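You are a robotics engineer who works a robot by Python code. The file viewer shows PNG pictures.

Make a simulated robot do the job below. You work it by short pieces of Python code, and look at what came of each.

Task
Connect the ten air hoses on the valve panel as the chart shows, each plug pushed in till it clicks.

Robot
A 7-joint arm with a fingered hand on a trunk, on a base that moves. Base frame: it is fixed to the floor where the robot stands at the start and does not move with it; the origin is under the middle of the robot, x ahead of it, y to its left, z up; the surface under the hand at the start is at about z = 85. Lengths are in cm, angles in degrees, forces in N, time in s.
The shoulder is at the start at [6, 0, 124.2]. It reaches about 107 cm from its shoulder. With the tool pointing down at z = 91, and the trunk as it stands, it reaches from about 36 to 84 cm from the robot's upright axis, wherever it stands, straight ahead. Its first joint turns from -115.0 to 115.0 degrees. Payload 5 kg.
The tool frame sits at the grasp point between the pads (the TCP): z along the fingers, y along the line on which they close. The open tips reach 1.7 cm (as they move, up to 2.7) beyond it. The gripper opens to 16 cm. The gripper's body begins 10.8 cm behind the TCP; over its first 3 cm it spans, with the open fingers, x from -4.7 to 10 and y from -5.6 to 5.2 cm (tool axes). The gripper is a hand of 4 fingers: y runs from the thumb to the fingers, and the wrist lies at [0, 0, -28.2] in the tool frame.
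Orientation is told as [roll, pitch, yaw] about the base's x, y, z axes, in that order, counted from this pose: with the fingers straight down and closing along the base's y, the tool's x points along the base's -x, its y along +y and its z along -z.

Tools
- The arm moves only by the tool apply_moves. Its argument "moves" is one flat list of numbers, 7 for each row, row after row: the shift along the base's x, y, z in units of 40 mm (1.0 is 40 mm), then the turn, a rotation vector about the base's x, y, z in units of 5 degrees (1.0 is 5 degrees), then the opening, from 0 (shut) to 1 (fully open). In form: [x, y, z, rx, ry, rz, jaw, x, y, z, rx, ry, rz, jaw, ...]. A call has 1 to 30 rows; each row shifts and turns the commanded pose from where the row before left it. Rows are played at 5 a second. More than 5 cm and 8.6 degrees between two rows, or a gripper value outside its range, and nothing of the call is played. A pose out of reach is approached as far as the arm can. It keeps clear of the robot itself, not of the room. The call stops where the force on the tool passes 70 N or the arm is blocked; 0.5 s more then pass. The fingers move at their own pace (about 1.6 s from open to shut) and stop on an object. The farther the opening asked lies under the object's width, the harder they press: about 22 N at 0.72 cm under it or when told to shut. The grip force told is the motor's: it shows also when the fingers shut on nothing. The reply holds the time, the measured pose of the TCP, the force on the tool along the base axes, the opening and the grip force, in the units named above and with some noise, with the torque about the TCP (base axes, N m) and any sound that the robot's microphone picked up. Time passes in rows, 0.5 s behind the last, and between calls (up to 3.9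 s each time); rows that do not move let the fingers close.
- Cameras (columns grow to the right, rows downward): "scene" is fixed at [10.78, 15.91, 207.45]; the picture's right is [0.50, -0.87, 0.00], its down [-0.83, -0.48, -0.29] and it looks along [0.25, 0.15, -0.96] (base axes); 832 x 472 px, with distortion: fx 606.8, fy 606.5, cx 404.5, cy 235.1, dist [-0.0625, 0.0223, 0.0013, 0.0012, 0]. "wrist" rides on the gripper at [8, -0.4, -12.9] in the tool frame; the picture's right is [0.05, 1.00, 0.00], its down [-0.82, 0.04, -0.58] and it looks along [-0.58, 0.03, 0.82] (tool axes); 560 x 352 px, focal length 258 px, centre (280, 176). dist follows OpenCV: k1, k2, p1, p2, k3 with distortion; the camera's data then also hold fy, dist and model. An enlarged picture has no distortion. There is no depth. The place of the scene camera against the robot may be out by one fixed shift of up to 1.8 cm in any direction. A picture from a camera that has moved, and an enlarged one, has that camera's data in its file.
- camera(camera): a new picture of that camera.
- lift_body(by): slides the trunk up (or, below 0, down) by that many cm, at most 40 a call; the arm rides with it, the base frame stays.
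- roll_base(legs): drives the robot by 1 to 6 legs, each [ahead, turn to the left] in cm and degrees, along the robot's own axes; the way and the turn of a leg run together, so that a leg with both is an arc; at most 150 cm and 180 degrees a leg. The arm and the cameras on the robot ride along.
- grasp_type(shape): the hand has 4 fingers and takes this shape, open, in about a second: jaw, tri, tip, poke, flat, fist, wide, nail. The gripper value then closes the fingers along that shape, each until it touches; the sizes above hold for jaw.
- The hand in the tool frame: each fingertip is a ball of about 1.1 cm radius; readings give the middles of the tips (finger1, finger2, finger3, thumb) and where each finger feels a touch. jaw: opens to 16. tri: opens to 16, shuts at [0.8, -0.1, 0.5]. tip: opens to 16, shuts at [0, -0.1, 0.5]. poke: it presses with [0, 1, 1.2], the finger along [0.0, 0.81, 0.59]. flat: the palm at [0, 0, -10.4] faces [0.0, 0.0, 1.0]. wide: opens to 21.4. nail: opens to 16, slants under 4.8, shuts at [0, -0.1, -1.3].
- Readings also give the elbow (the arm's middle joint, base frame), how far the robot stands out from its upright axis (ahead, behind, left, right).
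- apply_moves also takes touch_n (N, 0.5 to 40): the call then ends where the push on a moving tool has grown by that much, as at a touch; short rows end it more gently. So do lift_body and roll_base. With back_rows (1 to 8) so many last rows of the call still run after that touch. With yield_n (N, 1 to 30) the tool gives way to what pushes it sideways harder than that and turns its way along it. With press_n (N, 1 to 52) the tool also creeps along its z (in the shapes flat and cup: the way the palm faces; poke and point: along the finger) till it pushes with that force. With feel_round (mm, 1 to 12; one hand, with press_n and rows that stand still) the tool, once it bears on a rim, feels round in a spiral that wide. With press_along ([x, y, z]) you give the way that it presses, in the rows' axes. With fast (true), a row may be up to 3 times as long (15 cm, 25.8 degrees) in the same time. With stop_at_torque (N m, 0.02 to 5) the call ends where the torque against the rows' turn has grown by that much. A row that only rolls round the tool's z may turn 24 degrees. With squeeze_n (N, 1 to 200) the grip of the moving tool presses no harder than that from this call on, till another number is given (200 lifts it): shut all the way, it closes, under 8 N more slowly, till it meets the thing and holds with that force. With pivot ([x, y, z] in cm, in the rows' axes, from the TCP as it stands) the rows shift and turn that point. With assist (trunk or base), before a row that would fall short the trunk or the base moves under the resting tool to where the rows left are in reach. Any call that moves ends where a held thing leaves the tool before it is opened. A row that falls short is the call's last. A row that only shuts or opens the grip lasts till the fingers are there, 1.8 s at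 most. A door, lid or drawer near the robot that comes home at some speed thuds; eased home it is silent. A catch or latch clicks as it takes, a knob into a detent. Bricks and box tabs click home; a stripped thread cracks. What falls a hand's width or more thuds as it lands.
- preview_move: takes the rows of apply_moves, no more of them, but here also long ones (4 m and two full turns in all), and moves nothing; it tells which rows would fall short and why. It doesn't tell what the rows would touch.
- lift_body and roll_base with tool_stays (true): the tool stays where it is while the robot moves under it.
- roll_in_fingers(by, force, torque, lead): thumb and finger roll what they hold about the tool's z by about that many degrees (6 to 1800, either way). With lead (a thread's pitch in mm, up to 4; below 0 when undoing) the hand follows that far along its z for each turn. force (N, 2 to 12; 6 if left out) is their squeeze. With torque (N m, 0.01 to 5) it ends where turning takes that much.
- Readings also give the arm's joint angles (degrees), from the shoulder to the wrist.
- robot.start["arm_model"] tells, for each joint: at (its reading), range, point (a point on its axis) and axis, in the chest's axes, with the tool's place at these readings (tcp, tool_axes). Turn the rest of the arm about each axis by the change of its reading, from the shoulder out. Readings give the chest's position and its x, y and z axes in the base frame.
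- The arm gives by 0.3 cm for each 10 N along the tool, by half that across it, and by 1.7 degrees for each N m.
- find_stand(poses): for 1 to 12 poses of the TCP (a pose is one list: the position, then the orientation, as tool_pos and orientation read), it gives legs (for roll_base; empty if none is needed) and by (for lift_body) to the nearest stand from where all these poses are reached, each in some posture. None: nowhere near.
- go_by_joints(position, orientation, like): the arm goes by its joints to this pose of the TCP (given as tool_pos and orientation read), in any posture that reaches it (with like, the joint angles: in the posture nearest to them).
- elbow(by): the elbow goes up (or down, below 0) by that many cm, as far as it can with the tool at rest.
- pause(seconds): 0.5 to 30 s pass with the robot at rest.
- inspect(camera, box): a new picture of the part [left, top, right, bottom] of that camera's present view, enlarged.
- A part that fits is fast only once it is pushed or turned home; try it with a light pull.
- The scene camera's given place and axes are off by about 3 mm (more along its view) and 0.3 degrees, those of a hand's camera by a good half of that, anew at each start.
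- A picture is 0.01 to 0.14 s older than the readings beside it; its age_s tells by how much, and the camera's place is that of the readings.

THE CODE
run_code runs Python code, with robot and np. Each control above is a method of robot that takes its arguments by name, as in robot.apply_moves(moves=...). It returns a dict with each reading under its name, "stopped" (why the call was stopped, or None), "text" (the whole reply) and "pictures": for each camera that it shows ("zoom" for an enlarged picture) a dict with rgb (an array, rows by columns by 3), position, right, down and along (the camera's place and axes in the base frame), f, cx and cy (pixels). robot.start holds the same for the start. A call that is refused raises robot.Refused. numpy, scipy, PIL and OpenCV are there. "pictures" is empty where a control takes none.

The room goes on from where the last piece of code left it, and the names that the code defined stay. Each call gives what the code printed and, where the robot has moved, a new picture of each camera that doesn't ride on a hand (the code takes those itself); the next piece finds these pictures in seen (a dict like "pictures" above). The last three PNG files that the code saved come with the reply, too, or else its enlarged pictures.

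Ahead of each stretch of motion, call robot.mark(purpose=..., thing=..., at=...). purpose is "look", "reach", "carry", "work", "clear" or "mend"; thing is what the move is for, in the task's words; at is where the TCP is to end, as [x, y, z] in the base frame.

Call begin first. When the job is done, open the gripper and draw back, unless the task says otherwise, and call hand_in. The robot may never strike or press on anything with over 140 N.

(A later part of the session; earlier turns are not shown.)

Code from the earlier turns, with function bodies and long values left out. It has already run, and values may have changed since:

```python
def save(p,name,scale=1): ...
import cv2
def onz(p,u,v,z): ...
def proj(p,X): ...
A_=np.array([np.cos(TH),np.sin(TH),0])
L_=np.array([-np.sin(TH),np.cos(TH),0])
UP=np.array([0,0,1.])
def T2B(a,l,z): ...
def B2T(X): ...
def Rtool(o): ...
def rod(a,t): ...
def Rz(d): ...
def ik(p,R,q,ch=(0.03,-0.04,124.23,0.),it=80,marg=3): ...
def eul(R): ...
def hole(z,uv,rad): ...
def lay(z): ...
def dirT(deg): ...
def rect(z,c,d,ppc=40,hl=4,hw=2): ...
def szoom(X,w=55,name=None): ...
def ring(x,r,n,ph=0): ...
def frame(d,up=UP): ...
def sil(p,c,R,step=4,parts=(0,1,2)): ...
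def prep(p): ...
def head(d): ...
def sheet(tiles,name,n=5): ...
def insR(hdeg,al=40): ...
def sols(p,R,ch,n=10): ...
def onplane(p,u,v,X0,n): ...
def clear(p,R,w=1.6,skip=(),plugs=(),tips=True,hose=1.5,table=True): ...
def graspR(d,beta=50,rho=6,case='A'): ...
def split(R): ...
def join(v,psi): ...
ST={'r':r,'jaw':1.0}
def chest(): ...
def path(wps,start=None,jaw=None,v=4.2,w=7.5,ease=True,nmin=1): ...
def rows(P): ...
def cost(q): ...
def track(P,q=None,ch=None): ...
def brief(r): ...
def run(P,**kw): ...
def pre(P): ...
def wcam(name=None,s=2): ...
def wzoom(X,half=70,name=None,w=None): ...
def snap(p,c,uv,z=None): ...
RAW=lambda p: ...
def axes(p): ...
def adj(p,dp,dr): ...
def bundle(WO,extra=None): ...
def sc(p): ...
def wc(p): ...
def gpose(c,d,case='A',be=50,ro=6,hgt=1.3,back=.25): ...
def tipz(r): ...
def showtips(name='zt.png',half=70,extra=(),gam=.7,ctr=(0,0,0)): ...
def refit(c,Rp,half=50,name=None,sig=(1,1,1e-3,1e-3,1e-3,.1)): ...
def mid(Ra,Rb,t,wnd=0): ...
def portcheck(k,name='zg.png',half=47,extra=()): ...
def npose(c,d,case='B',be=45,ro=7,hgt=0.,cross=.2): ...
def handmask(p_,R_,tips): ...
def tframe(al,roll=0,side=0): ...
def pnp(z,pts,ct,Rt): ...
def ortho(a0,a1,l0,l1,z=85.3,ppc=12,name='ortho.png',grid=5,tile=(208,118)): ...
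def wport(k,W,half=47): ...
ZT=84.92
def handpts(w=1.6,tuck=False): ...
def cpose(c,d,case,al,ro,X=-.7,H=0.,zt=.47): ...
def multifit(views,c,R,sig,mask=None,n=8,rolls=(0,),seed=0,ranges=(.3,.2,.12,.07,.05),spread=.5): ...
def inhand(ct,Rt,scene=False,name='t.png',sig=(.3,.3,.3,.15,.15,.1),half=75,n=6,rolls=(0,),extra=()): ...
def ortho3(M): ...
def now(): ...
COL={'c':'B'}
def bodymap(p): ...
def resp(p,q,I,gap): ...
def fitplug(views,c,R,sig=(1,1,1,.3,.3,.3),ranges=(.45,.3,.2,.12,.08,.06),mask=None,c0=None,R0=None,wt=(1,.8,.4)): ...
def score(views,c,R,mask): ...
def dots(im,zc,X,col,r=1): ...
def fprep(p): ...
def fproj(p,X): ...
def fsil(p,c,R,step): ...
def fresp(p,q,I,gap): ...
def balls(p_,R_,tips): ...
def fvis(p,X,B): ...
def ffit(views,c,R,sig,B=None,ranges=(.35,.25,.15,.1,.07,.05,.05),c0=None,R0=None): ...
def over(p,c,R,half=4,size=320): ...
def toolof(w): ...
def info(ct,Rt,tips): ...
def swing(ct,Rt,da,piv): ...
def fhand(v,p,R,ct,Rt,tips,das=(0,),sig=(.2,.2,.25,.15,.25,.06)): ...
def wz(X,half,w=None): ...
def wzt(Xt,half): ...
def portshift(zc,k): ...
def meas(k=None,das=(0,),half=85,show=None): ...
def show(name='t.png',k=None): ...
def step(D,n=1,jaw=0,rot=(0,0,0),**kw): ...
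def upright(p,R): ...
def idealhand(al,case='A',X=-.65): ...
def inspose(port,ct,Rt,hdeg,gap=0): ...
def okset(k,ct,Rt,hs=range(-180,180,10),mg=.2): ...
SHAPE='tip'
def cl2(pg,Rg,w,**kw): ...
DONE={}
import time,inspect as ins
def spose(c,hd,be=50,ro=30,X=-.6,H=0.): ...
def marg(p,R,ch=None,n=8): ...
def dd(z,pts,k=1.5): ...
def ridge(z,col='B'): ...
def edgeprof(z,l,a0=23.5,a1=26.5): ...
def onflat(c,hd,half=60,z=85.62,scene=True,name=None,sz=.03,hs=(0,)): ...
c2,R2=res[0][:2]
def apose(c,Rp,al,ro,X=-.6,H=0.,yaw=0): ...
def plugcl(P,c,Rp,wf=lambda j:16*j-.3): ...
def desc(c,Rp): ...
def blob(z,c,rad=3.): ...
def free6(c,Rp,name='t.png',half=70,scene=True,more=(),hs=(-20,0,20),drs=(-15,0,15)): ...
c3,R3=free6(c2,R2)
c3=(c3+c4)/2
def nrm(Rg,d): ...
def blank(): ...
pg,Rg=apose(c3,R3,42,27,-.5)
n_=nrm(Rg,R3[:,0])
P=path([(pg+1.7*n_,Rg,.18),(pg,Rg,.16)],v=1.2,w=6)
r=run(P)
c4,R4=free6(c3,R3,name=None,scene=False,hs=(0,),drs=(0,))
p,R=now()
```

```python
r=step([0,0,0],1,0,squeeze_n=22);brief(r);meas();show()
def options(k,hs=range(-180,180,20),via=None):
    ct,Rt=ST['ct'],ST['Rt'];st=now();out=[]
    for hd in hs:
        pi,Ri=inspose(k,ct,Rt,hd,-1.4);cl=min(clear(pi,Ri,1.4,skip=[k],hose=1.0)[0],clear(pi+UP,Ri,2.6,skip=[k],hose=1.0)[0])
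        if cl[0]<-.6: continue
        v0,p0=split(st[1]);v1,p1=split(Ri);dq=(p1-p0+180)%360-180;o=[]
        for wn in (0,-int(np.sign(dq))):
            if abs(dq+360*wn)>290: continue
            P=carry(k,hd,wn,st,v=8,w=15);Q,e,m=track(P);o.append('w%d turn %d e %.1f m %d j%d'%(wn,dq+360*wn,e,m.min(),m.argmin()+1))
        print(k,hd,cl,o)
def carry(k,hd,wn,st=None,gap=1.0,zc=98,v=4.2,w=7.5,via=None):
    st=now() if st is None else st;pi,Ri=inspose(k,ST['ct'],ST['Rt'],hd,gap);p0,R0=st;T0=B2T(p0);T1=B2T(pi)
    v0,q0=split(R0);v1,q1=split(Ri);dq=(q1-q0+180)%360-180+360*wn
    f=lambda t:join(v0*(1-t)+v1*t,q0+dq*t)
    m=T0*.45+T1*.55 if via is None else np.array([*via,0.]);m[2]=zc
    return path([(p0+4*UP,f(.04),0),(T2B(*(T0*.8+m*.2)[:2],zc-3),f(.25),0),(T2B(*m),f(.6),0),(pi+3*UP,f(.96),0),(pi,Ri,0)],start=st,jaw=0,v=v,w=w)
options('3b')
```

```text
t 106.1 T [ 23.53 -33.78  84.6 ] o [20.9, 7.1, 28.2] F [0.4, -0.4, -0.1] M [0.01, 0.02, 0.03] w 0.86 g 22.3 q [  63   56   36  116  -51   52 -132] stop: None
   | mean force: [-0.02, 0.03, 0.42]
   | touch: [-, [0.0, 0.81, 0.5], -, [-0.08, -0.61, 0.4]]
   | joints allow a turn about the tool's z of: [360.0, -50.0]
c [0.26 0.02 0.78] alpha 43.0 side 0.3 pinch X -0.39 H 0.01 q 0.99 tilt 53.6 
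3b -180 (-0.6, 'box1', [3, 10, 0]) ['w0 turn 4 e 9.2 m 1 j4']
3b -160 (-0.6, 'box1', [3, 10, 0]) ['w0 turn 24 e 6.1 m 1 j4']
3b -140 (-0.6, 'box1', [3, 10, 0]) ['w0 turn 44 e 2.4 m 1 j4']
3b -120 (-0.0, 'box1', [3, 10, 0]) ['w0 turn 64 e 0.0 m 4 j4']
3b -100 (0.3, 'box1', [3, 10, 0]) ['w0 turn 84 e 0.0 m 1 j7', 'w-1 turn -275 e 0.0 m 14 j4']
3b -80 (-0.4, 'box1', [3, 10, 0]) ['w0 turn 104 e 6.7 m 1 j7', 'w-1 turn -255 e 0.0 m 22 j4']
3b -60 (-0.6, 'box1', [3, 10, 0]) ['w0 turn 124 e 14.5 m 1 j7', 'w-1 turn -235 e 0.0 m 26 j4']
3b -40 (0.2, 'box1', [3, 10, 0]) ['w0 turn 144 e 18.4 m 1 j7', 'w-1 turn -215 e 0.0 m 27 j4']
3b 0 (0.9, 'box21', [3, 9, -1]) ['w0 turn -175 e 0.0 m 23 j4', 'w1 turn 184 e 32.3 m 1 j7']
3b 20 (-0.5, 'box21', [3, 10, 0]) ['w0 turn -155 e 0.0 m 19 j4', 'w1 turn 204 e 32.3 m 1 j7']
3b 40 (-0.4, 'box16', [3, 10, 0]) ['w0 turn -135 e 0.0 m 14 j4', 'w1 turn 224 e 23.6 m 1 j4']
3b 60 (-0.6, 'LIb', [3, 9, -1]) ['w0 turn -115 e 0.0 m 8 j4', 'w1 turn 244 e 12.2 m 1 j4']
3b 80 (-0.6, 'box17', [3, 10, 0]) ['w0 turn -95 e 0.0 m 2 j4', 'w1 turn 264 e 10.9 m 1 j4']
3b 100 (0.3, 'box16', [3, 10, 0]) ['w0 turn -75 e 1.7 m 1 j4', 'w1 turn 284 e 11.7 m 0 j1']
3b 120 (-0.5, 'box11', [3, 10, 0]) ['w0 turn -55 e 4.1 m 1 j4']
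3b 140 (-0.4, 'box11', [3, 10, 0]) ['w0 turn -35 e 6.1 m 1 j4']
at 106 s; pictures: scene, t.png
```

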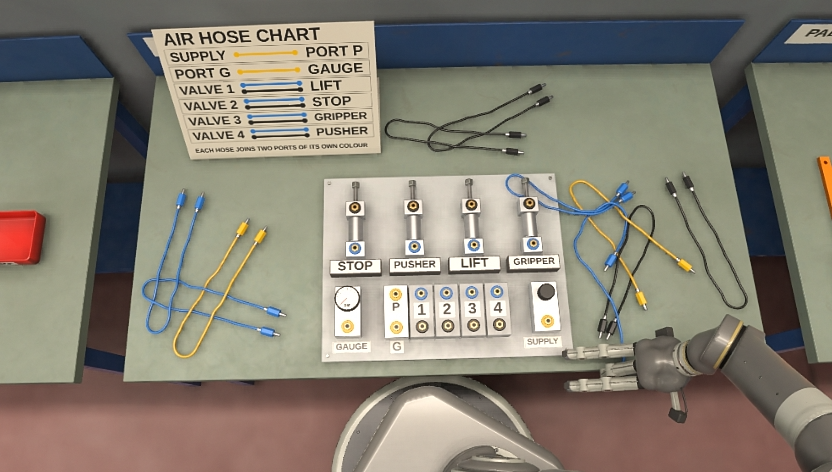

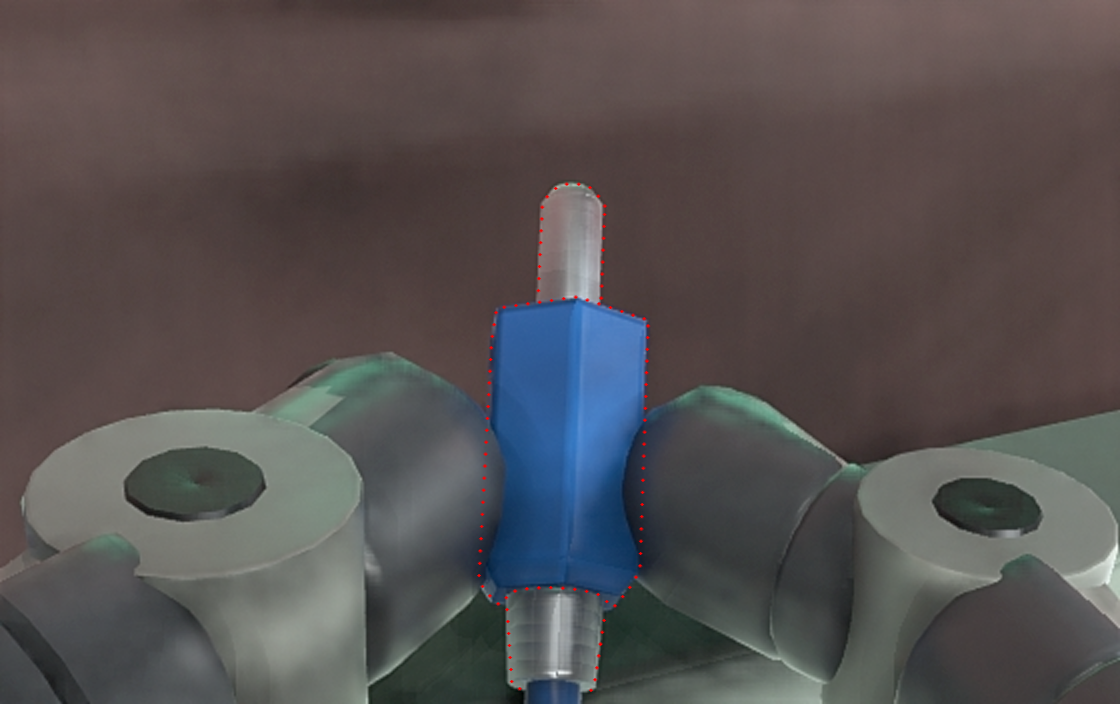

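```python
pi,Ri=inspose('3b',ST['ct'],ST['Rt'],-105,1.0)
robot.mark(purpose='carry',thing='blue hose plug to valve 3',at=pi.tolist())
r=robot.lift_body(by=8);ST['r']=r;brief(r);meas()
def carry(k,hd,wn,st=None,gap=1.0,zc=98,v=4.2,w=7.5,via=None,up=4):
    st=now() if st is None else st;pi,Ri=inspose(k,ST['ct'],ST['Rt'],hd,gap);p0,R0=st;T0=B2T(p0);T1=B2T(pi)
    v0,q0=split(R0);v1,q1=split(Ri);dq=(q1-q0+180)%360-180+360*wn
    f=lambda t:join(v0*(1-t)+v1*t,q0+dq*t)
    m=T0*.45+T1*.55 if via is None else np.array([*via,0.]);m[2]=zc
    return path(([(p0+up*UP,f(.04),0)] if up else [])+[(T2B(*(T0*.7+m*.3)[:2],zc-2),f(.25),0),(T2B(*m),f(.6),0),(pi+3*UP,f(.96),0),(pi,Ri,0)],start=st,jaw=0,v=v,w=w)
P=carry('3b',-105,0,up=0,via=(38,-22));print(len(P),[cl2(p,R,1.4)[0][0] for p,R,j in P],track(P)[1:],pre(P));blank()
```

```text
t 107.6 T [ 23.52 -33.83  92.62] o [20.9, 7.1, 28.2] F [-0.3, 0.5, 0.1] M [-0.03, 0.02, 0.0] w 0.91 g 21.7 q [  63   56   36  116  -52   53 -131] stop: None
   | touch: [-, [-0.01, 0.79, 0.49], -, [-0.12, -0.52, 0.43]]
c [0.21 0.05 0.84] alpha 45.4 side -1.0 pinch X -0.39 H 0.10 q 0.97 tilt 55.2 
15 [5.2, 5.8, 7.0, 7.9, 8.6, 8.0, 7.1, 5.3, 4.2, 4.1, 5.1, 5.6, 5.8, 3.9, 2.2] (np.float64(0.0002676986322000171), array([40.39, 57.59, 79.03, 17.53, 79.37, 98.63,  3.08])) every row is in reach
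at 108 s; pictures: scene, t.png
```

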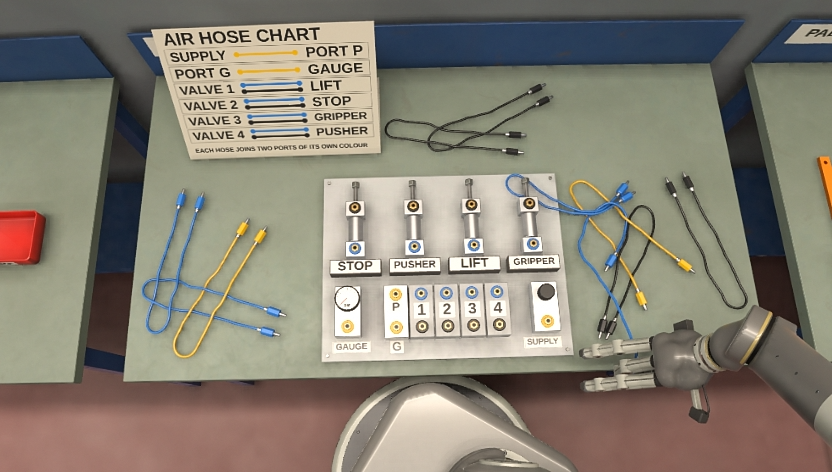

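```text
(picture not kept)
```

```python
r=run(P);o=meas('3b',das=(-15,0,15));show(k='3b')
```

```text
t 114.6 T [40.21 -5.58 94.5 ] o [1.4, -45.6, 104.4] F [0.1, 0.2, -0.5] M [0.01, 0.04, -0.03] w 0.78 g 22.1 q [  66   88   60  128  -71   45 -173] stop: None
   | touch: [-, [0.0, 0.81, 0.63], -, [-0.03, -0.59, 0.44]]
   | joints allow a turn about the tool's z of: [360.0, 0.0]
c [ 0.26 -0.04  0.74] alpha 44.4 side 0.7 pinch X -0.37 H -0.05 q 0.87 tilt 2.1  | tip-port [-0.15 -0.17  1.13] portshift [ 0.13 -0.04 -0.05] 0.96
at 115 s; pictures: scene, t.png
```

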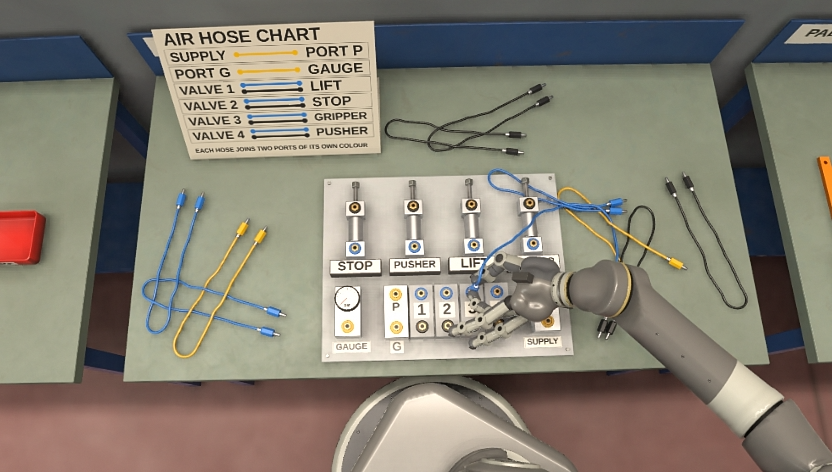

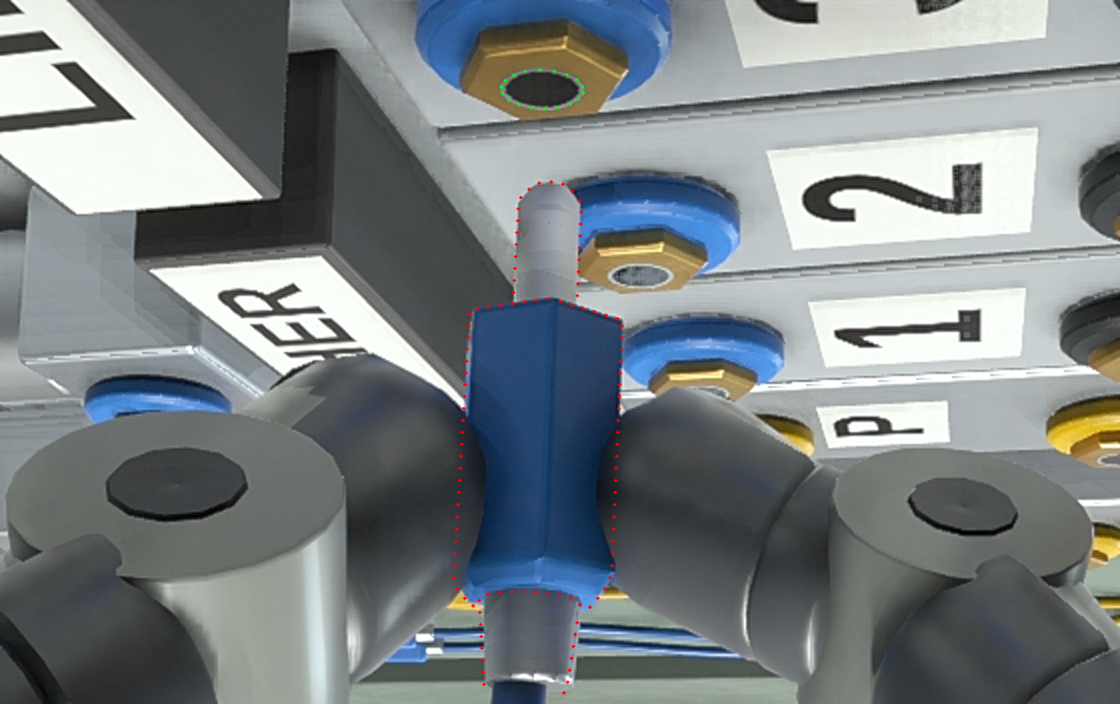

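```python
robot.mark(purpose='work',thing='blue hose plug into valve 3',at=(pi-2.5*UP).tolist())
m=[*((T2B(.15,.1,-.75))/4),0,0,0,0]+[0,0,-.3/4,0,0,0,0]*7
r=robot.apply_moves(moves=[float(x) for x in m],touch_n=7);ST['r']=r;brief(r);o=meas('3b');show(k='3b')
```

```text
t 116.7 T [40.31 -5.62 92.58] o [1.5, -45.5, 104.3] F [-0.8, 0.2, -0.7] M [-0.01, 0.03, 0.0] w 0.78 g 22.1 q [  66   91   59  126  -74   46 -172] stop: stopped in row 7: the force on the tool changed by as much as was asked; the commanded pose now lies on the row's line, as far along as the tool got
   | touch: [-, [-0.04, 0.74, 0.65], -, [0.02, -0.6, 0.55]]
   | joints allow a turn about the tool's z of: [360.0, 0.0]
   | stopped in row 7: the force on the tool changed by as much as was asked; the commanded pose now lies on the row's line, as far along as the tool got
c [ 0.32 -0.02  0.61] alpha 43.1 side 0.1 pinch X -0.32 H -0.19 q 0.71 tilt 2.8  | tip-port [-0.05 -0.15 -0.84] portshift [ 0.07 -0.03 -0.07] 0.69
at 117 s; pictures: scene, t.png
```

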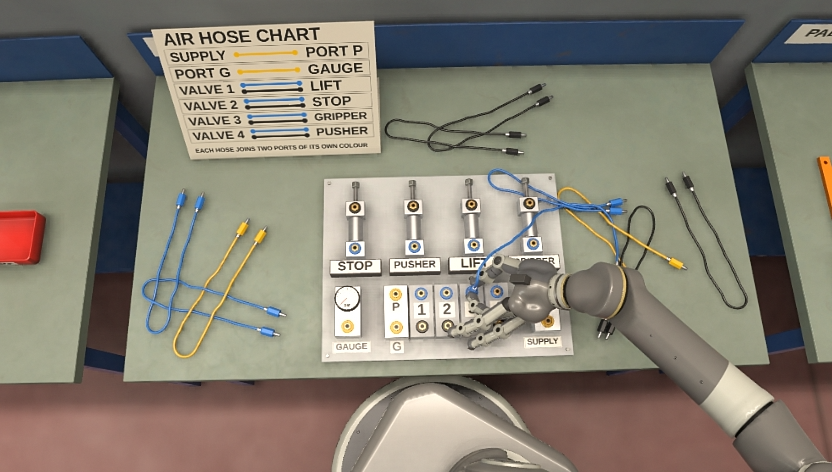

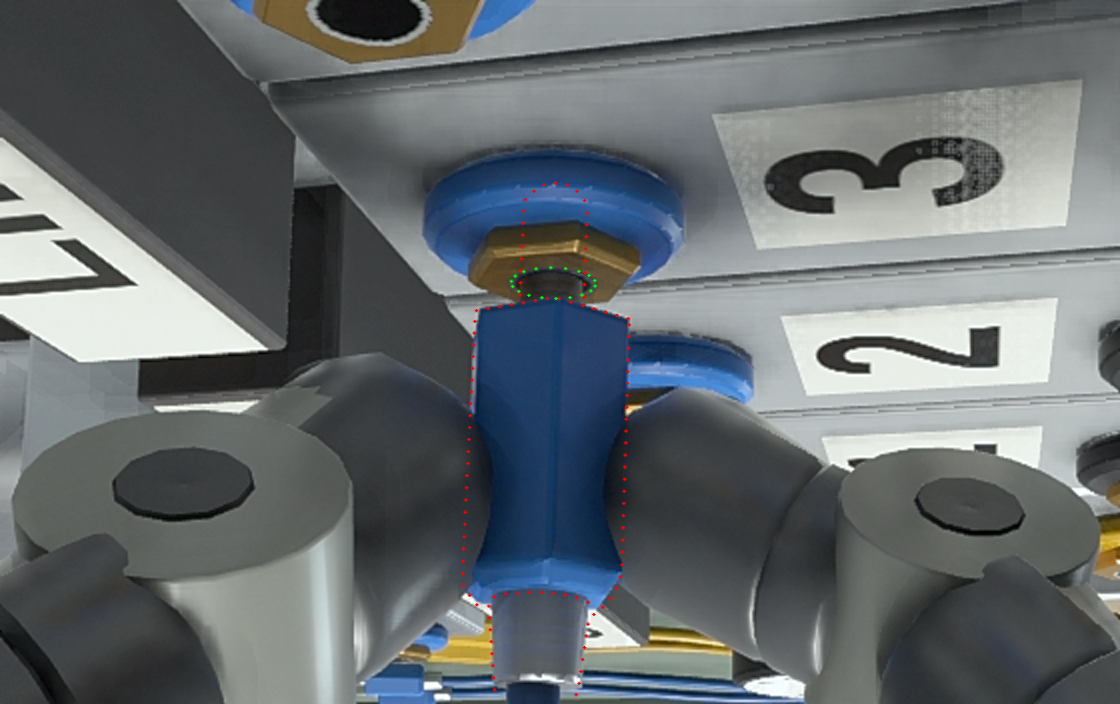

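```python
r=step([0,0,-1.3],6,0,touch_n=28);brief(r);o=meas('3b');show(k='3b')
```

```text
t 118.4 T [40.23 -5.69 91.94] o [1.4, -45.8, 104.7] F [1.5, -1.0, 19.0] M [0.05, 0.02, -0.02] w 0.86 g 22.3 q [  66   93   59  126  -76   46 -173] stop: None
   | touch: [-, [0.03, 0.79, 0.43], -, [0.04, -0.64, 0.28]]
   | joints allow a turn about the tool's z of: [360.0, 0.0]
   | heard: snap
c [ 0.2  -0.01  0.6 ] alpha 45.0 side -0.3 pinch X -0.20 H -0.06 q 0.70 tilt 1.2  | tip-port [ 0.05 -0.09 -1.31] portshift [ 0.06 -0.03 -0.1 ] 0.33
at 118 s; pictures: scene, t.png
```

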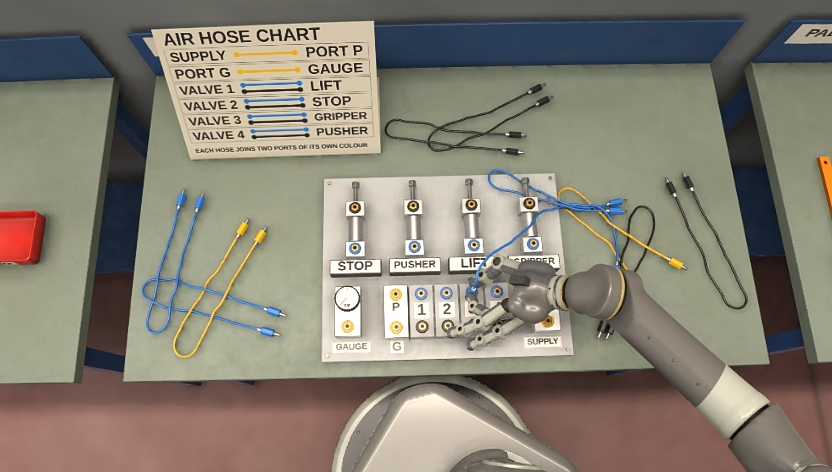

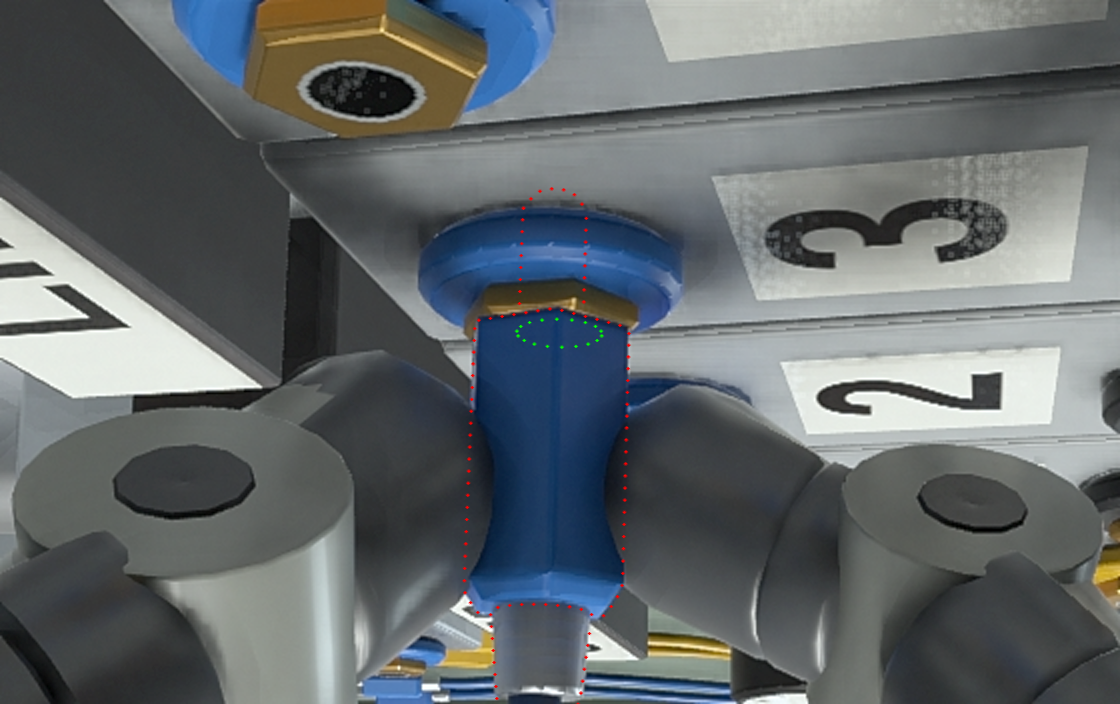

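```python
r=step([0,0,1.0],2,0);brief(r);blank()
```

```text
t 119.1 T [40.34 -5.7  92.12] o [1.6, -45.4, 104.4] F [1.0, -0.2, -7.4] M [-0.11, 0.01, 0.01] w 0.93 g 21.9 q [  66   92   59  126  -76   46 -172] stop: None
   | touch: [-, [0.05, 0.84, 0.46], -, [-0.01, -0.65, 0.38]]
   | joints allow a turn about the tool's z of: [360.0, 0.0]
at 119 s; pictures: scene, t.png
```

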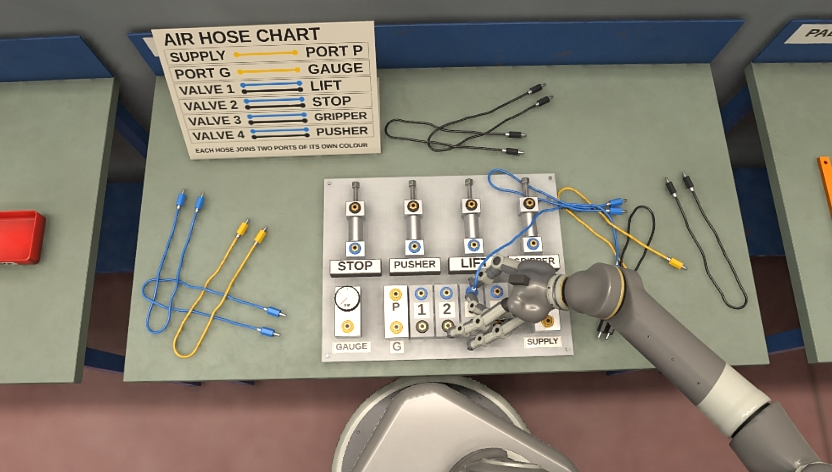

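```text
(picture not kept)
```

```python
DONE['3b']='B4';ortho(24,76,-66,2,ppc=16,name='ortho.png')
```

```text
at 119 s; pictures: ortho.png
```

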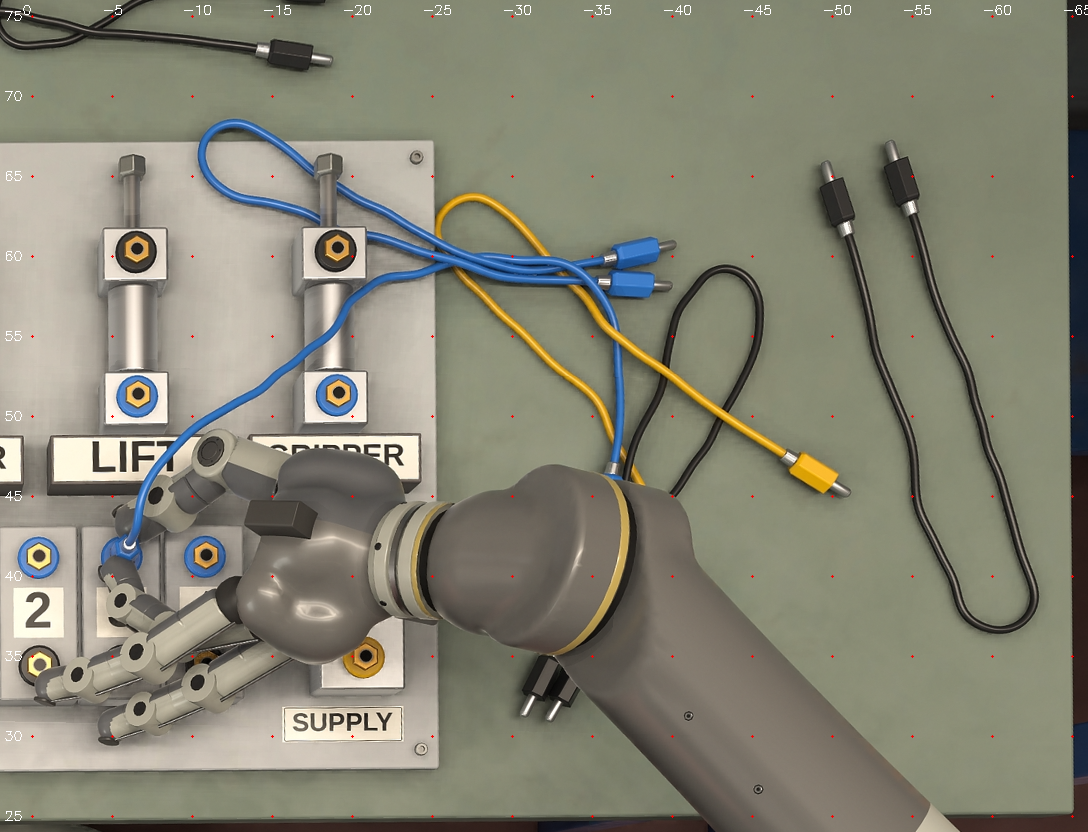

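```python
def onflat(c,hd,col,wrist=True,scene=True,name=None,z=85.62,hs=(-8,0,8),half=50,sz=.03,more=()):
    """fit a plug that lies flat"""
    COL['c']=col;p,R=now();V=([wc(wzoom(c,half))] if wrist else [])+([szoom(c,35)] if scene else [])+list(more);B=balls(p,R,ST['r']['fingertips']);c=np.array([c[0],c[1],z])
    o=max((ffit(V,c0,frame(dirT(hd+h)),(.6,.6,sz,.03,.03,.2),B,ranges=(.5,.35,.25,.15,.1,.07,.05)) for h in hs for c0 in (c,onz(V[0],*blob(V[0],c,1.5),z))),key=lambda o:o[3])
    print('plug',desc(*o[:2]),'q %.2f s %.1f'%o[2:])
    if name: sheet([over(v,o[0],o[1],4,300) for v in V],name)
    else: blank()
    return o[0],o[1]
c,Rp=onflat(T2B(46.5,-48.8,85.62),-125,'Y',wrist=False,name='t.png')
def dpose(c,hd,be=0,ro=4,X=-.2,hgt=0.):
    """tip pinch from above on a plug that lies flat, the thumb's nail hgt over the surface under it"""
    d=dirT(hd);R=graspR(d,be,ro,'A');p=c+X*d-R@np.array([0,-.15,.47]);low=min((R@np.array([x,-2.2,2.0]))[2] for x in (-.77,.77));p[2]=c[2]-.7+hgt-low+.05;return p,R
print(ST['r']['fingertips'])
p0,R0=now();h=dirT(-105)
pg,Rg=dpose(c,head(Rp[:,0]))
W=[(p0+4*h+1.5*UP,R0,.2),(T2B(40,-24,101),mid(R0,Rg,.4),.2),(pg+4.5*UP,Rg,.17)]
P=path(W,jaw=.2);print(len(P),[cl2(p,R,2.9)[0][0] for p,R,j in P],track(P)[1:],pre(P))
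pe,Re=dpose(T2B(22.6,-45,85.62),180)
P2=path([(pg,Rg,.1),(pe,Re,.1)],start=(pg+4.5*UP,Rg));print(track(P2,track(P)[0][-1])[1:],track(P)[0][-1])
```

```text
plug [ 46.39 -48.63  85.62] hd -122 droop -0 roll 0 q 0.92 s 3.7
[[3.04, 9.95, 0.35], [0.04, 1.49, 0.56], [-3.03, 9.42, 0.46], [-0.01, -1.45, 0.45]]
14 [0.4, 1.2, 2.7, 4.3, 5.3, 7.1, 8.5, 10.0, 12.2, 11.7, 10.1, 8.1, 5.9, 4.6] (np.float64(3.0375850127728548), array([31.13, 50.71, 65.77, 20.83, 64.66, 77.86,  1.  ])) would fall short: row 1, 2 (row 1: joint 7 at its end (1 is at the shoulder); short by 0.5 cm and 0.0 degrees; another posture of the arm reaches the last pose; with assist the robot looks for a place from which the rows are in reach)
(np.float64(1.4096537150133461), array([42.93, 75.16, 91.33, 35.14, 70.33, 93.46,  1.  ])) [  52.64   78.52   59.81   85.13  -96.92   74.26 -171.  ]
at 119 s; pictures: scene, t.png
```

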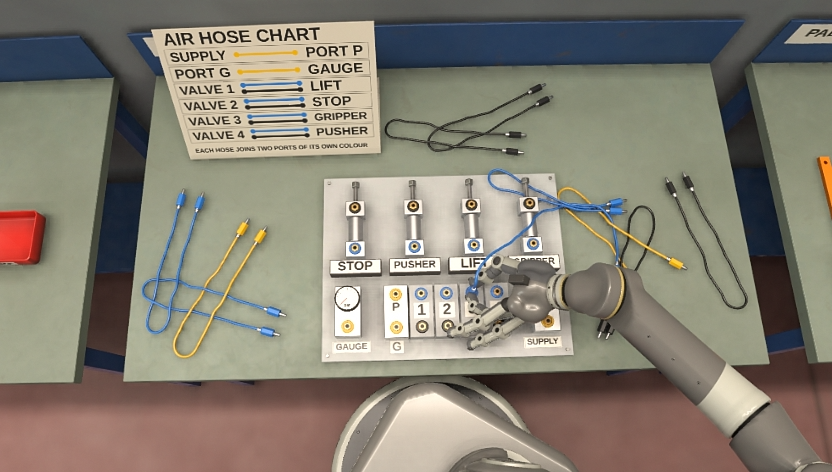

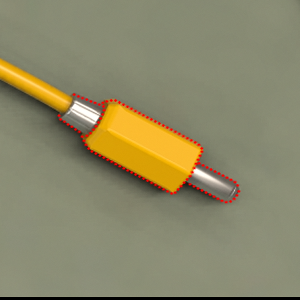

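```python
pg,Rg=dpose(c,head(Rp[:,0])-8)
W=[(p0+4*h+1.5*UP,rod(UP,np.radians(-7))@R0,.2),(T2B(40,-24,101),rod(UP,np.radians(-22))@mid(R0,Rg,.4),.2),(pg+4.5*UP,Rg,.17)]
P=path(W,jaw=.2)
D=[dpose(T2B(39,-48.5,85.62),188),dpose(T2B(30,-46,85.62),165),dpose(T2B(22.6,-42.5,85.62),152)]
P2=path([(pg,Rg,.1)]+[(*d,.1) for d in D],start=(pg+4.5*UP,Rg))
rr=robot.preview_move(moves=rows(P+P2[1:]));print(len(P),len(P2),rr['text'][:900]);blank()
```

```text
14 14 every row is in reach
fingertips at the last pose, as now bent (base frame): [[37.8, -14.6, 87.8], [41.4, -22.8, 86.9], [43.9, -14.8, 87.6], [41.5, -25.8, 86.8]]
at 119 s; pictures: scene, t.png
```

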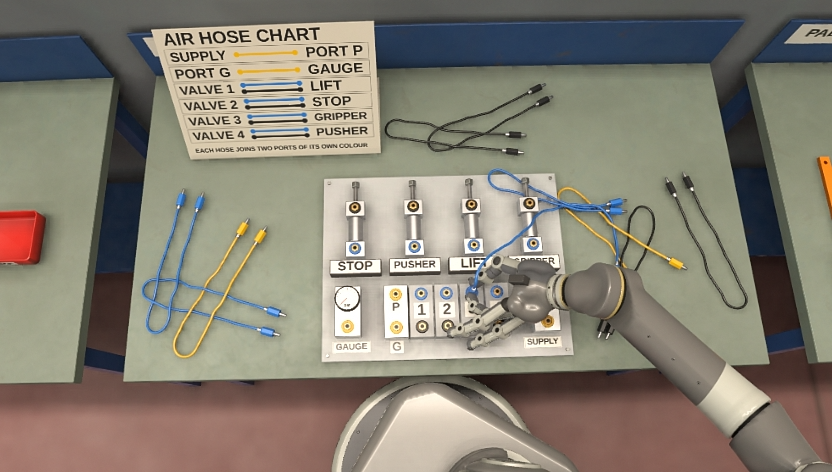

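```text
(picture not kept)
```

```python
robot.mark(purpose='clear',thing='blue hose plug in valve 3',at=W[0][0].tolist())
r=step([0,0,-.2],1,.0);r=step([0,0,0],1,.2);r=run(P[:4])
robot.mark(purpose='reach',thing='yellow hose plug',at=pg.tolist())
r=run(P[3:]);c,Rp=onflat(c,head(Rp[:,0]),'Y',scene=False,name='t.png')
```

```text
t 122.4 T [ 38.91 -14.32  96.6 ] o [6.0, -41.2, 85.4] F [-0.6, 0.1, -0.3] M [-0.03, 0.01, 0.0] w 3.23 g 0.1 q [  77   83   64  130  -72   47 -163] stop: None
   | joints allow a turn about the tool's z of: [360.0, -10.0]
t 125.0 T [ 46.21 -48.23  91.67] o [4.0, 0.0, 81.9] F [-0.8, 0.1, -0.2] M [0.02, 0.03, 0.0] w 2.89 g 0.1 q [  48   74   51   82  -82   70 -172] stop: None
   | joints allow a turn about the tool's z of: [360.0, 0.0]
plug [ 46.53 -48.52  85.6 ] hd -121 droop 3 roll -1 q 0.98 s 3.6
at 125 s; pictures: scene, t.png
```

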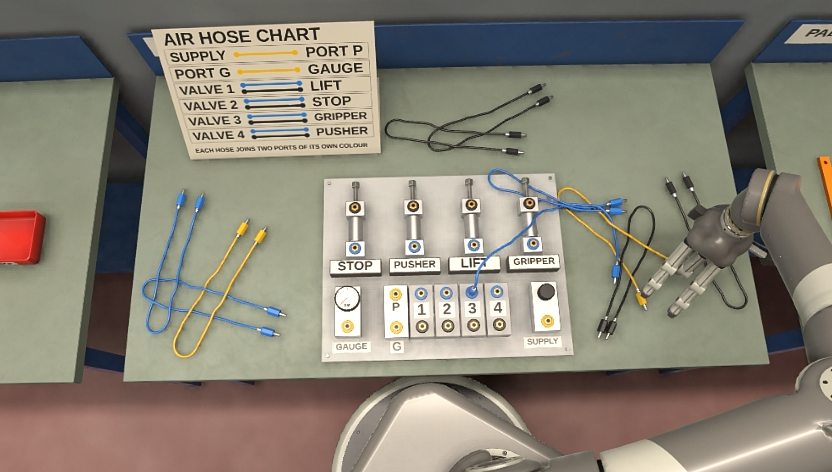

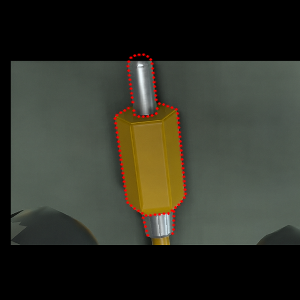

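```python
pg,Rg=dpose(c,head(Rp[:,0])-10,hgt=.1)
r=run(path([(pg,Rg,.16)],v=1.6));r=step([0,0,0],1,0,squeeze_n=5);brief(r);print(r['fingertips'])
D=[dpose(T2B(39,-48.5,85.62),188,hgt=.15),dpose(T2B(30,-46,85.62),165,hgt=.15),dpose(T2B(22.4,-42.5,85.62),152,hgt=.15,be=4)]
robot.mark(purpose='carry',thing='yellow hose plug to the bench edge',at=D[-1][0].tolist())
P=path([(*d,0) for d in D],start=(pg,Rg),v=2.5);r=run(P);print(r['fingertips']);w=wcam('t.png',1)
```

```text
t 126.1 T [ 46.47 -48.35  87.03] o [4.3, 0.1, 80.6] F [-0.3, -0.4, -0.2] M [0.04, -0.02, 0.0] w 2.64 g 0.1 q [  46   79   50   78  -83   68 -170] stop: None
   | joints allow a turn about the tool's z of: [360.0, 0.0]
t 127.4 T [ 46.46 -48.35  87.01] o [4.1, -0.1, 80.2] F [0.1, 0.2, 0.5] M [0.03, -0.03, -0.02] w 0.76 g 5.1 q [  46   79   50   78  -83   68 -170] stop: None
   | mean force: [-0.01, -0.04, 0.5]
   | touch: [-, [-0.11, 0.34, 1.01], -, [0.0, -0.7, 1.03]]
   | joints allow a turn about the tool's z of: [360.0, 0.0]
[[3.04, 12.0, -1.05], [0.0, 1.2, 0.58], [-2.93, 12.04, -1.09], [0.02, -1.63, 0.42]]
t 131.0 T [ 22.63 -42.62  87.18] o [3.9, 3.9, 3.6] F [-0.4, 0.0, 1.2] M [0.0, 0.0, -0.03] w 0.0 g 4.3 q [ 74  66  44 114 -87  49 -85] stop: stopped in row 14: the held thing left the tool; the commanded pose is now the measured one
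   | joints allow a turn about the tool's z of: [360.0, -80.0]
   | stopped in row 14: the held thing left the tool; the commanded pose is now the measured one
[[3.07, 12.3, -1.39], [-0.02, 0.89, 0.71], [-3.03, 12.37, -1.44], [-0.03, -1.24, 0.44]]
at 131 s; pictures: scene, t.png
```

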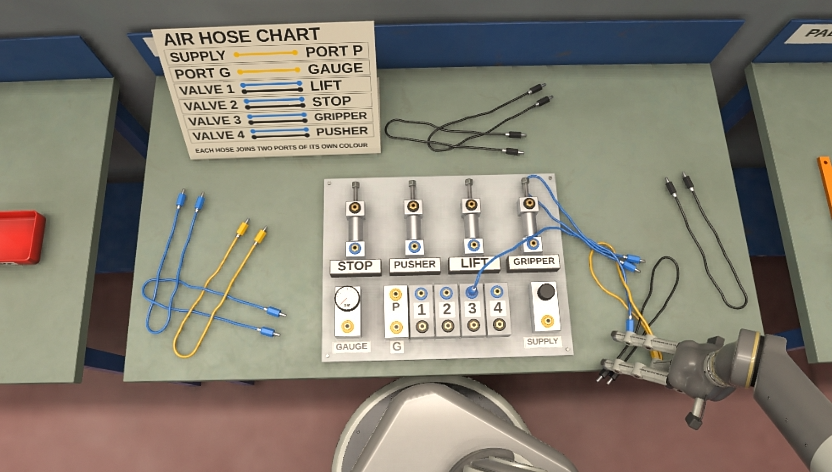

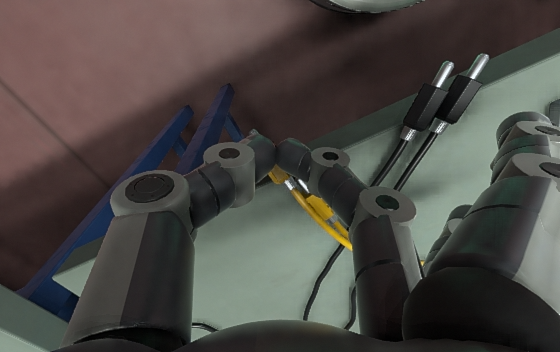

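```python
z=wc(wzoom(T2B(25,-41,85),110));save(z,'w.png',1.5);ortho(18,70,-56,-14,ppc=16,name='ortho.png')
```

```text
at 131 s; pictures: w.png, ortho.png
```

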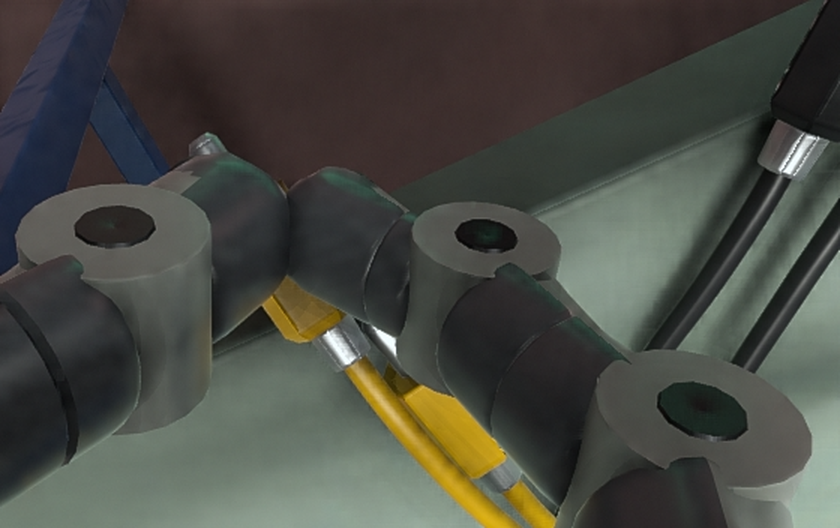

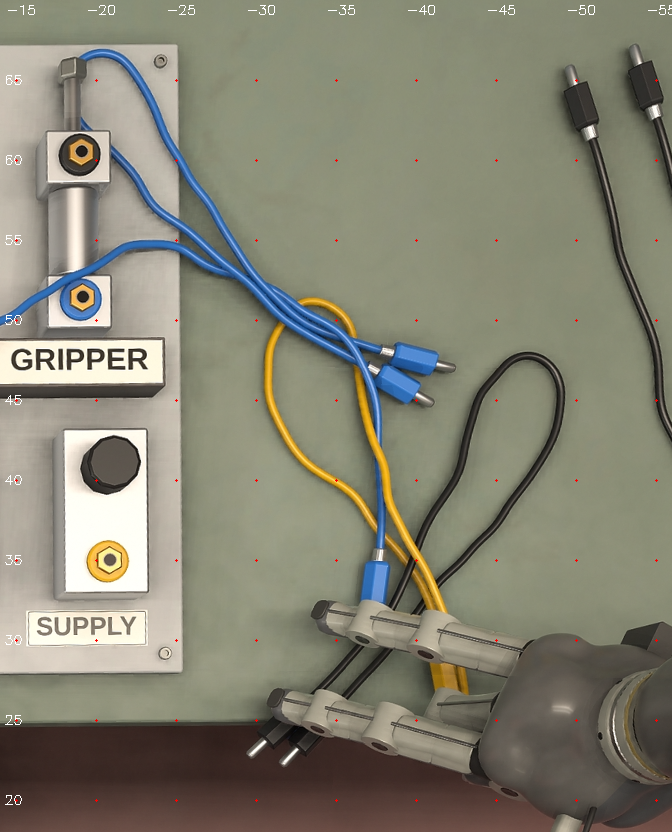

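```python
COL['c']='Y'
d=dirT(185)*np.cos(.35)-UP*np.sin(.35)
p,R=now();c0=onz(z,*(np.array([215,185])),85.0);print(B2T(c0))
c,Rp=free6(c0,frame(d),scene=False,half=80,hs=(-8,0,8),drs=(-10,0,10))
```

```text
[ 24.42 -42.58  85.  ]
plug [ 23.78 -43.01  85.17] hd -169 droop 21 roll 18 q 0.90 s 3.3
at 131 s; pictures: t.png
```

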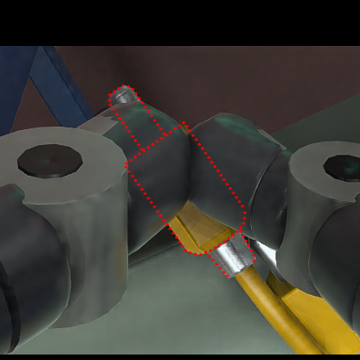

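```python
src=ins.getsource(handpts).replace("1.03*k+.1*(s<0)","1.05+.1*(s<0)").replace("(1.15 if s>0 else 1.45)","(1.2 if s>0 else 1.55)").replace("def handpts(","def handpts0(")
exec(src);_HP={}
def handpts(w=1.6,tuck=False):
    k=(round(w,1),SHAPE)
    if k not in _HP: _HP[k]=handpts0(k[0])
    return _HP[k]
def tabcl(p,R,w,top=None):
    H=handpts(w);X=p+H[:,:3]@R.T;a,l,z=X@A_,X@L_,X[:,2];e=np.interp(l,[-60,-26,29,60],[25.1,25.1,24.6,24.5]) if 'EDGE' not in globals() else np.interp(l,*EDGE)
    d=np.sqrt(np.maximum(0,e-a)**2+np.maximum(0,np.maximum(-64.5-l,l-65.2))**2+np.maximum(0,z-ZT)**2)-H[:,3];return d.min()
def roll_(Rp): return np.degrees(np.arctan2(Rp[2,1],Rp[2,2]))
def bestpinch(c,Rp,al0=38,others=(),n=3,ros=range(-50,55,5)):
    out=[];r0=roll_(Rp)
    for al in (28,34,40,46,52):
        for ro in ros:
            mis=abs((ro+r0)%60-30)
            if mis>13: continue
            for X in (-.6,-.45,-.3,-.15,0,.15):
                for yw in (-14,-7,0,7,14):
                    for H in (0,.12):
                        p,R=apose(c,Rp,al,ro,X,H,yw);cl=min(tabcl(p,R,1.4),tabcl(p,R,2.3))
                        if cl<-.25: continue
                        out.append([(mis/10)**2+((X+.6)/.45)**2+((al-al0)/12)**2+(yw/12)**2+(H/.15)**2+(max(0,.2-cl)/.1)**2+(ro/60)**2,al,ro,X,H,yw,round(cl,2),mis])
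    out.sort();res=[]
    for o in out[:40]:
        p,R=apose(c,Rp,*o[1:6]);k=cl2(p,R,2.3,plugs=others);k=[x for x in k if x[1]!='T'][0];res.append([round(o[0]+(max(0,.3-k[0])/.2)**2,2)]+o[1:]+[k])
    res.sort(key=lambda t:t[0])
    for o in res[:n]: print('cost %.1f al %d ro %d X %.2f H %.2f yaw %d cl %.2f mis %.0f'%tuple(o[:8]),o[8])
    return apose(c,Rp,*res[0][1:6])
t0=time.time();pg,Rg=bestpinch(c,Rp,others=[('Y2b',(T2B(27.7,-41.6,85.62),frame(dirT(185))))]);print(time.time()-t0);blank()
```

```text
cost 8.6 al 52 ro 5 X 0.00 H 0.12 yaw -14 cl 0.03 mis 7 (0.4, 'Y2b', [0, 2, 1])
cost 10.1 al 52 ro 5 X -0.15 H 0.12 yaw -14 cl -0.03 mis 7 (0.3, 'Y2b', [0, 2, 1])
cost 11.7 al 52 ro 5 X 0.15 H 0.12 yaw -14 cl -0.02 mis 7 (0.5, 'Y2b', [0, 2, 1])
0.9770889282226562
at 131 s; pictures: t.png
```

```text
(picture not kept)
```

```python
robot.mark(purpose='reach',thing='yellow hose plug',at=pg.tolist())
P=path([(pg+2.0*nrm(Rg,Rp[:,0]),Rg,.18)],jaw=.1);print(track(P)[1:]);r=run(P)
c,Rp=free6(c,Rp,scene=False,hs=(-8,8),drs=(-8,8));pg,Rg=bestpinch(c,Rp,others=[('Y2b',(T2B(27.7,-41.6,85.62),frame(dirT(185))))])
```

```text
(np.float64(0.00019743944367865777), array([ 41.07,  82.59, 104.94,  33.46,  79.52, 100.63,  46.64]))
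t 133.1 T [ 23.29 -43.29  87.67] o [10.5, 18.5, 34.3] F [0.0, 0.0, 0.4] M [-0.03, 0.02, -0.04] w 2.95 g 0.0 q [  60   68   40  102  -82   70 -125] stop: None
   | joints allow a turn about the tool's z of: [360.0, -40.0]
plug [ 23.95 -43.8   85.57] hd -160 droop 17 roll 15 q 0.97 s 3.5
cost 14.6 al 52 ro 5 X 0.15 H 0.12 yaw -14 cl -0.07 mis 10 (0.4, 'Y2b', [0, 2, 1])
cost 15.4 al 40 ro 5 X -0.60 H 0.12 yaw 14 cl -0.15 mis 10 (0.7, 'Y2b', [0, 2, 1])
cost 15.4 al 46 ro 5 X -0.60 H 0.12 yaw 14 cl -0.14 mis 10 (0.7, 'Y2b', [0, 2, 1])
at 133 s; pictures: scene, t.png
```

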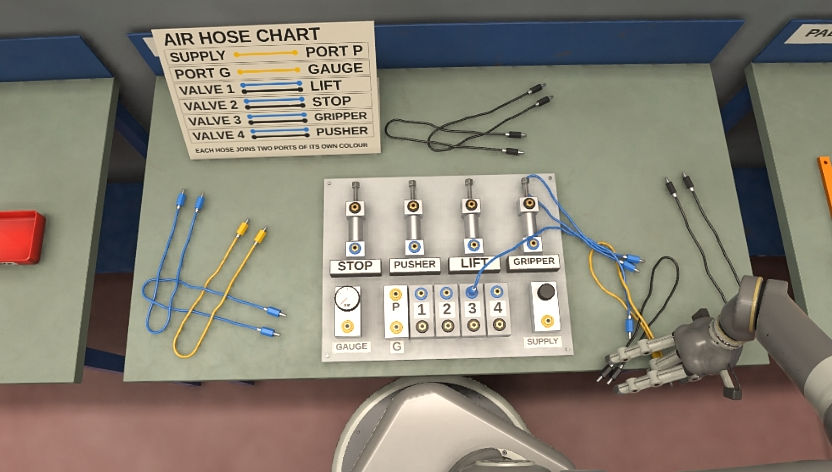

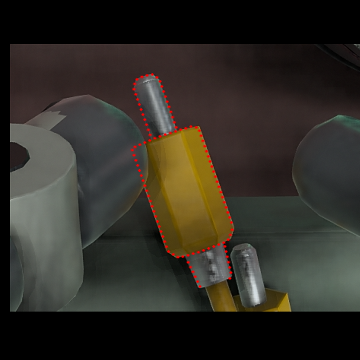

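```python
pq,Rq=apose(c,Rp,50,5,.55,.2,-8);print(tabcl(pq,Rq,2.4),tabcl(pq,Rq,1.4))
robot.mark(purpose='mend',thing='yellow hose plug',at=pq.tolist())
r=run(path([(pq,Rq,.15)],v=1.2));r=step([0,0,0],1,0,squeeze_n=5)
D=1.6*dirT(172)-.5*UP
P=path([(pq+D,rod(UP,np.radians(-8))@Rq,0)],start=(pq,Rq),v=.9);P.append((*P[-1][:2],.17));r=run(P)
c,Rp=free6(c+D-.3*UP,Rp,scene=False,hs=(-12,0,12),drs=(0,15));pg,Rg=bestpinch(c,Rp,others=[('Y2b',(T2B(27,-41.8,85.62),frame(dirT(185))))])
```

```text
0.008845329059605334 0.12303842140098342
t 134.3 T [ 23.59 -43.94  86.04] o [7.4, 23.6, 48.0] F [-2.0, -1.2, 2.2] M [-0.04, -0.07, -0.06] w 2.29 g 0.1 q [  52   69   36  102  -90   70 -126] stop: None
   | touch: [-, -, -, [-1.14, -2.9, 0.33]]
   | joints allow a turn about the tool's z of: [300.0, -40.0]
t 137.3 T [ 22.05 -43.69  85.49] o [8.1, 23.6, 40.0] F [-1.3, 0.9, 0.6] M [0.02, 0.02, 0.0] w 2.64 g 0.0 q [  54   70   36  101  -87   70 -123] stop: None
   | joints allow a turn about the tool's z of: [290.0, -50.0]
plug [ 23.04 -43.91  84.22] hd -158 droop 21 roll -19 q 0.93 s 3.4
cost 5.6 al 52 ro -15 X 0.00 H 0.12 yaw 7 cl 0.09 mis 4 (1.6, 'Y2b', [0, 3, 0])
cost 5.7 al 52 ro -15 X 0.15 H 0.12 yaw 7 cl 0.14 mis 4 (1.7, 'Y2b', [0, 3, 0])
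cost 6.3 al 46 ro -15 X 0.15 H 0.12 yaw 7 cl 0.06 mis 4 (1.7, 'Y2b', [0, 3, 0])
at 137 s; pictures: scene, t.png
```

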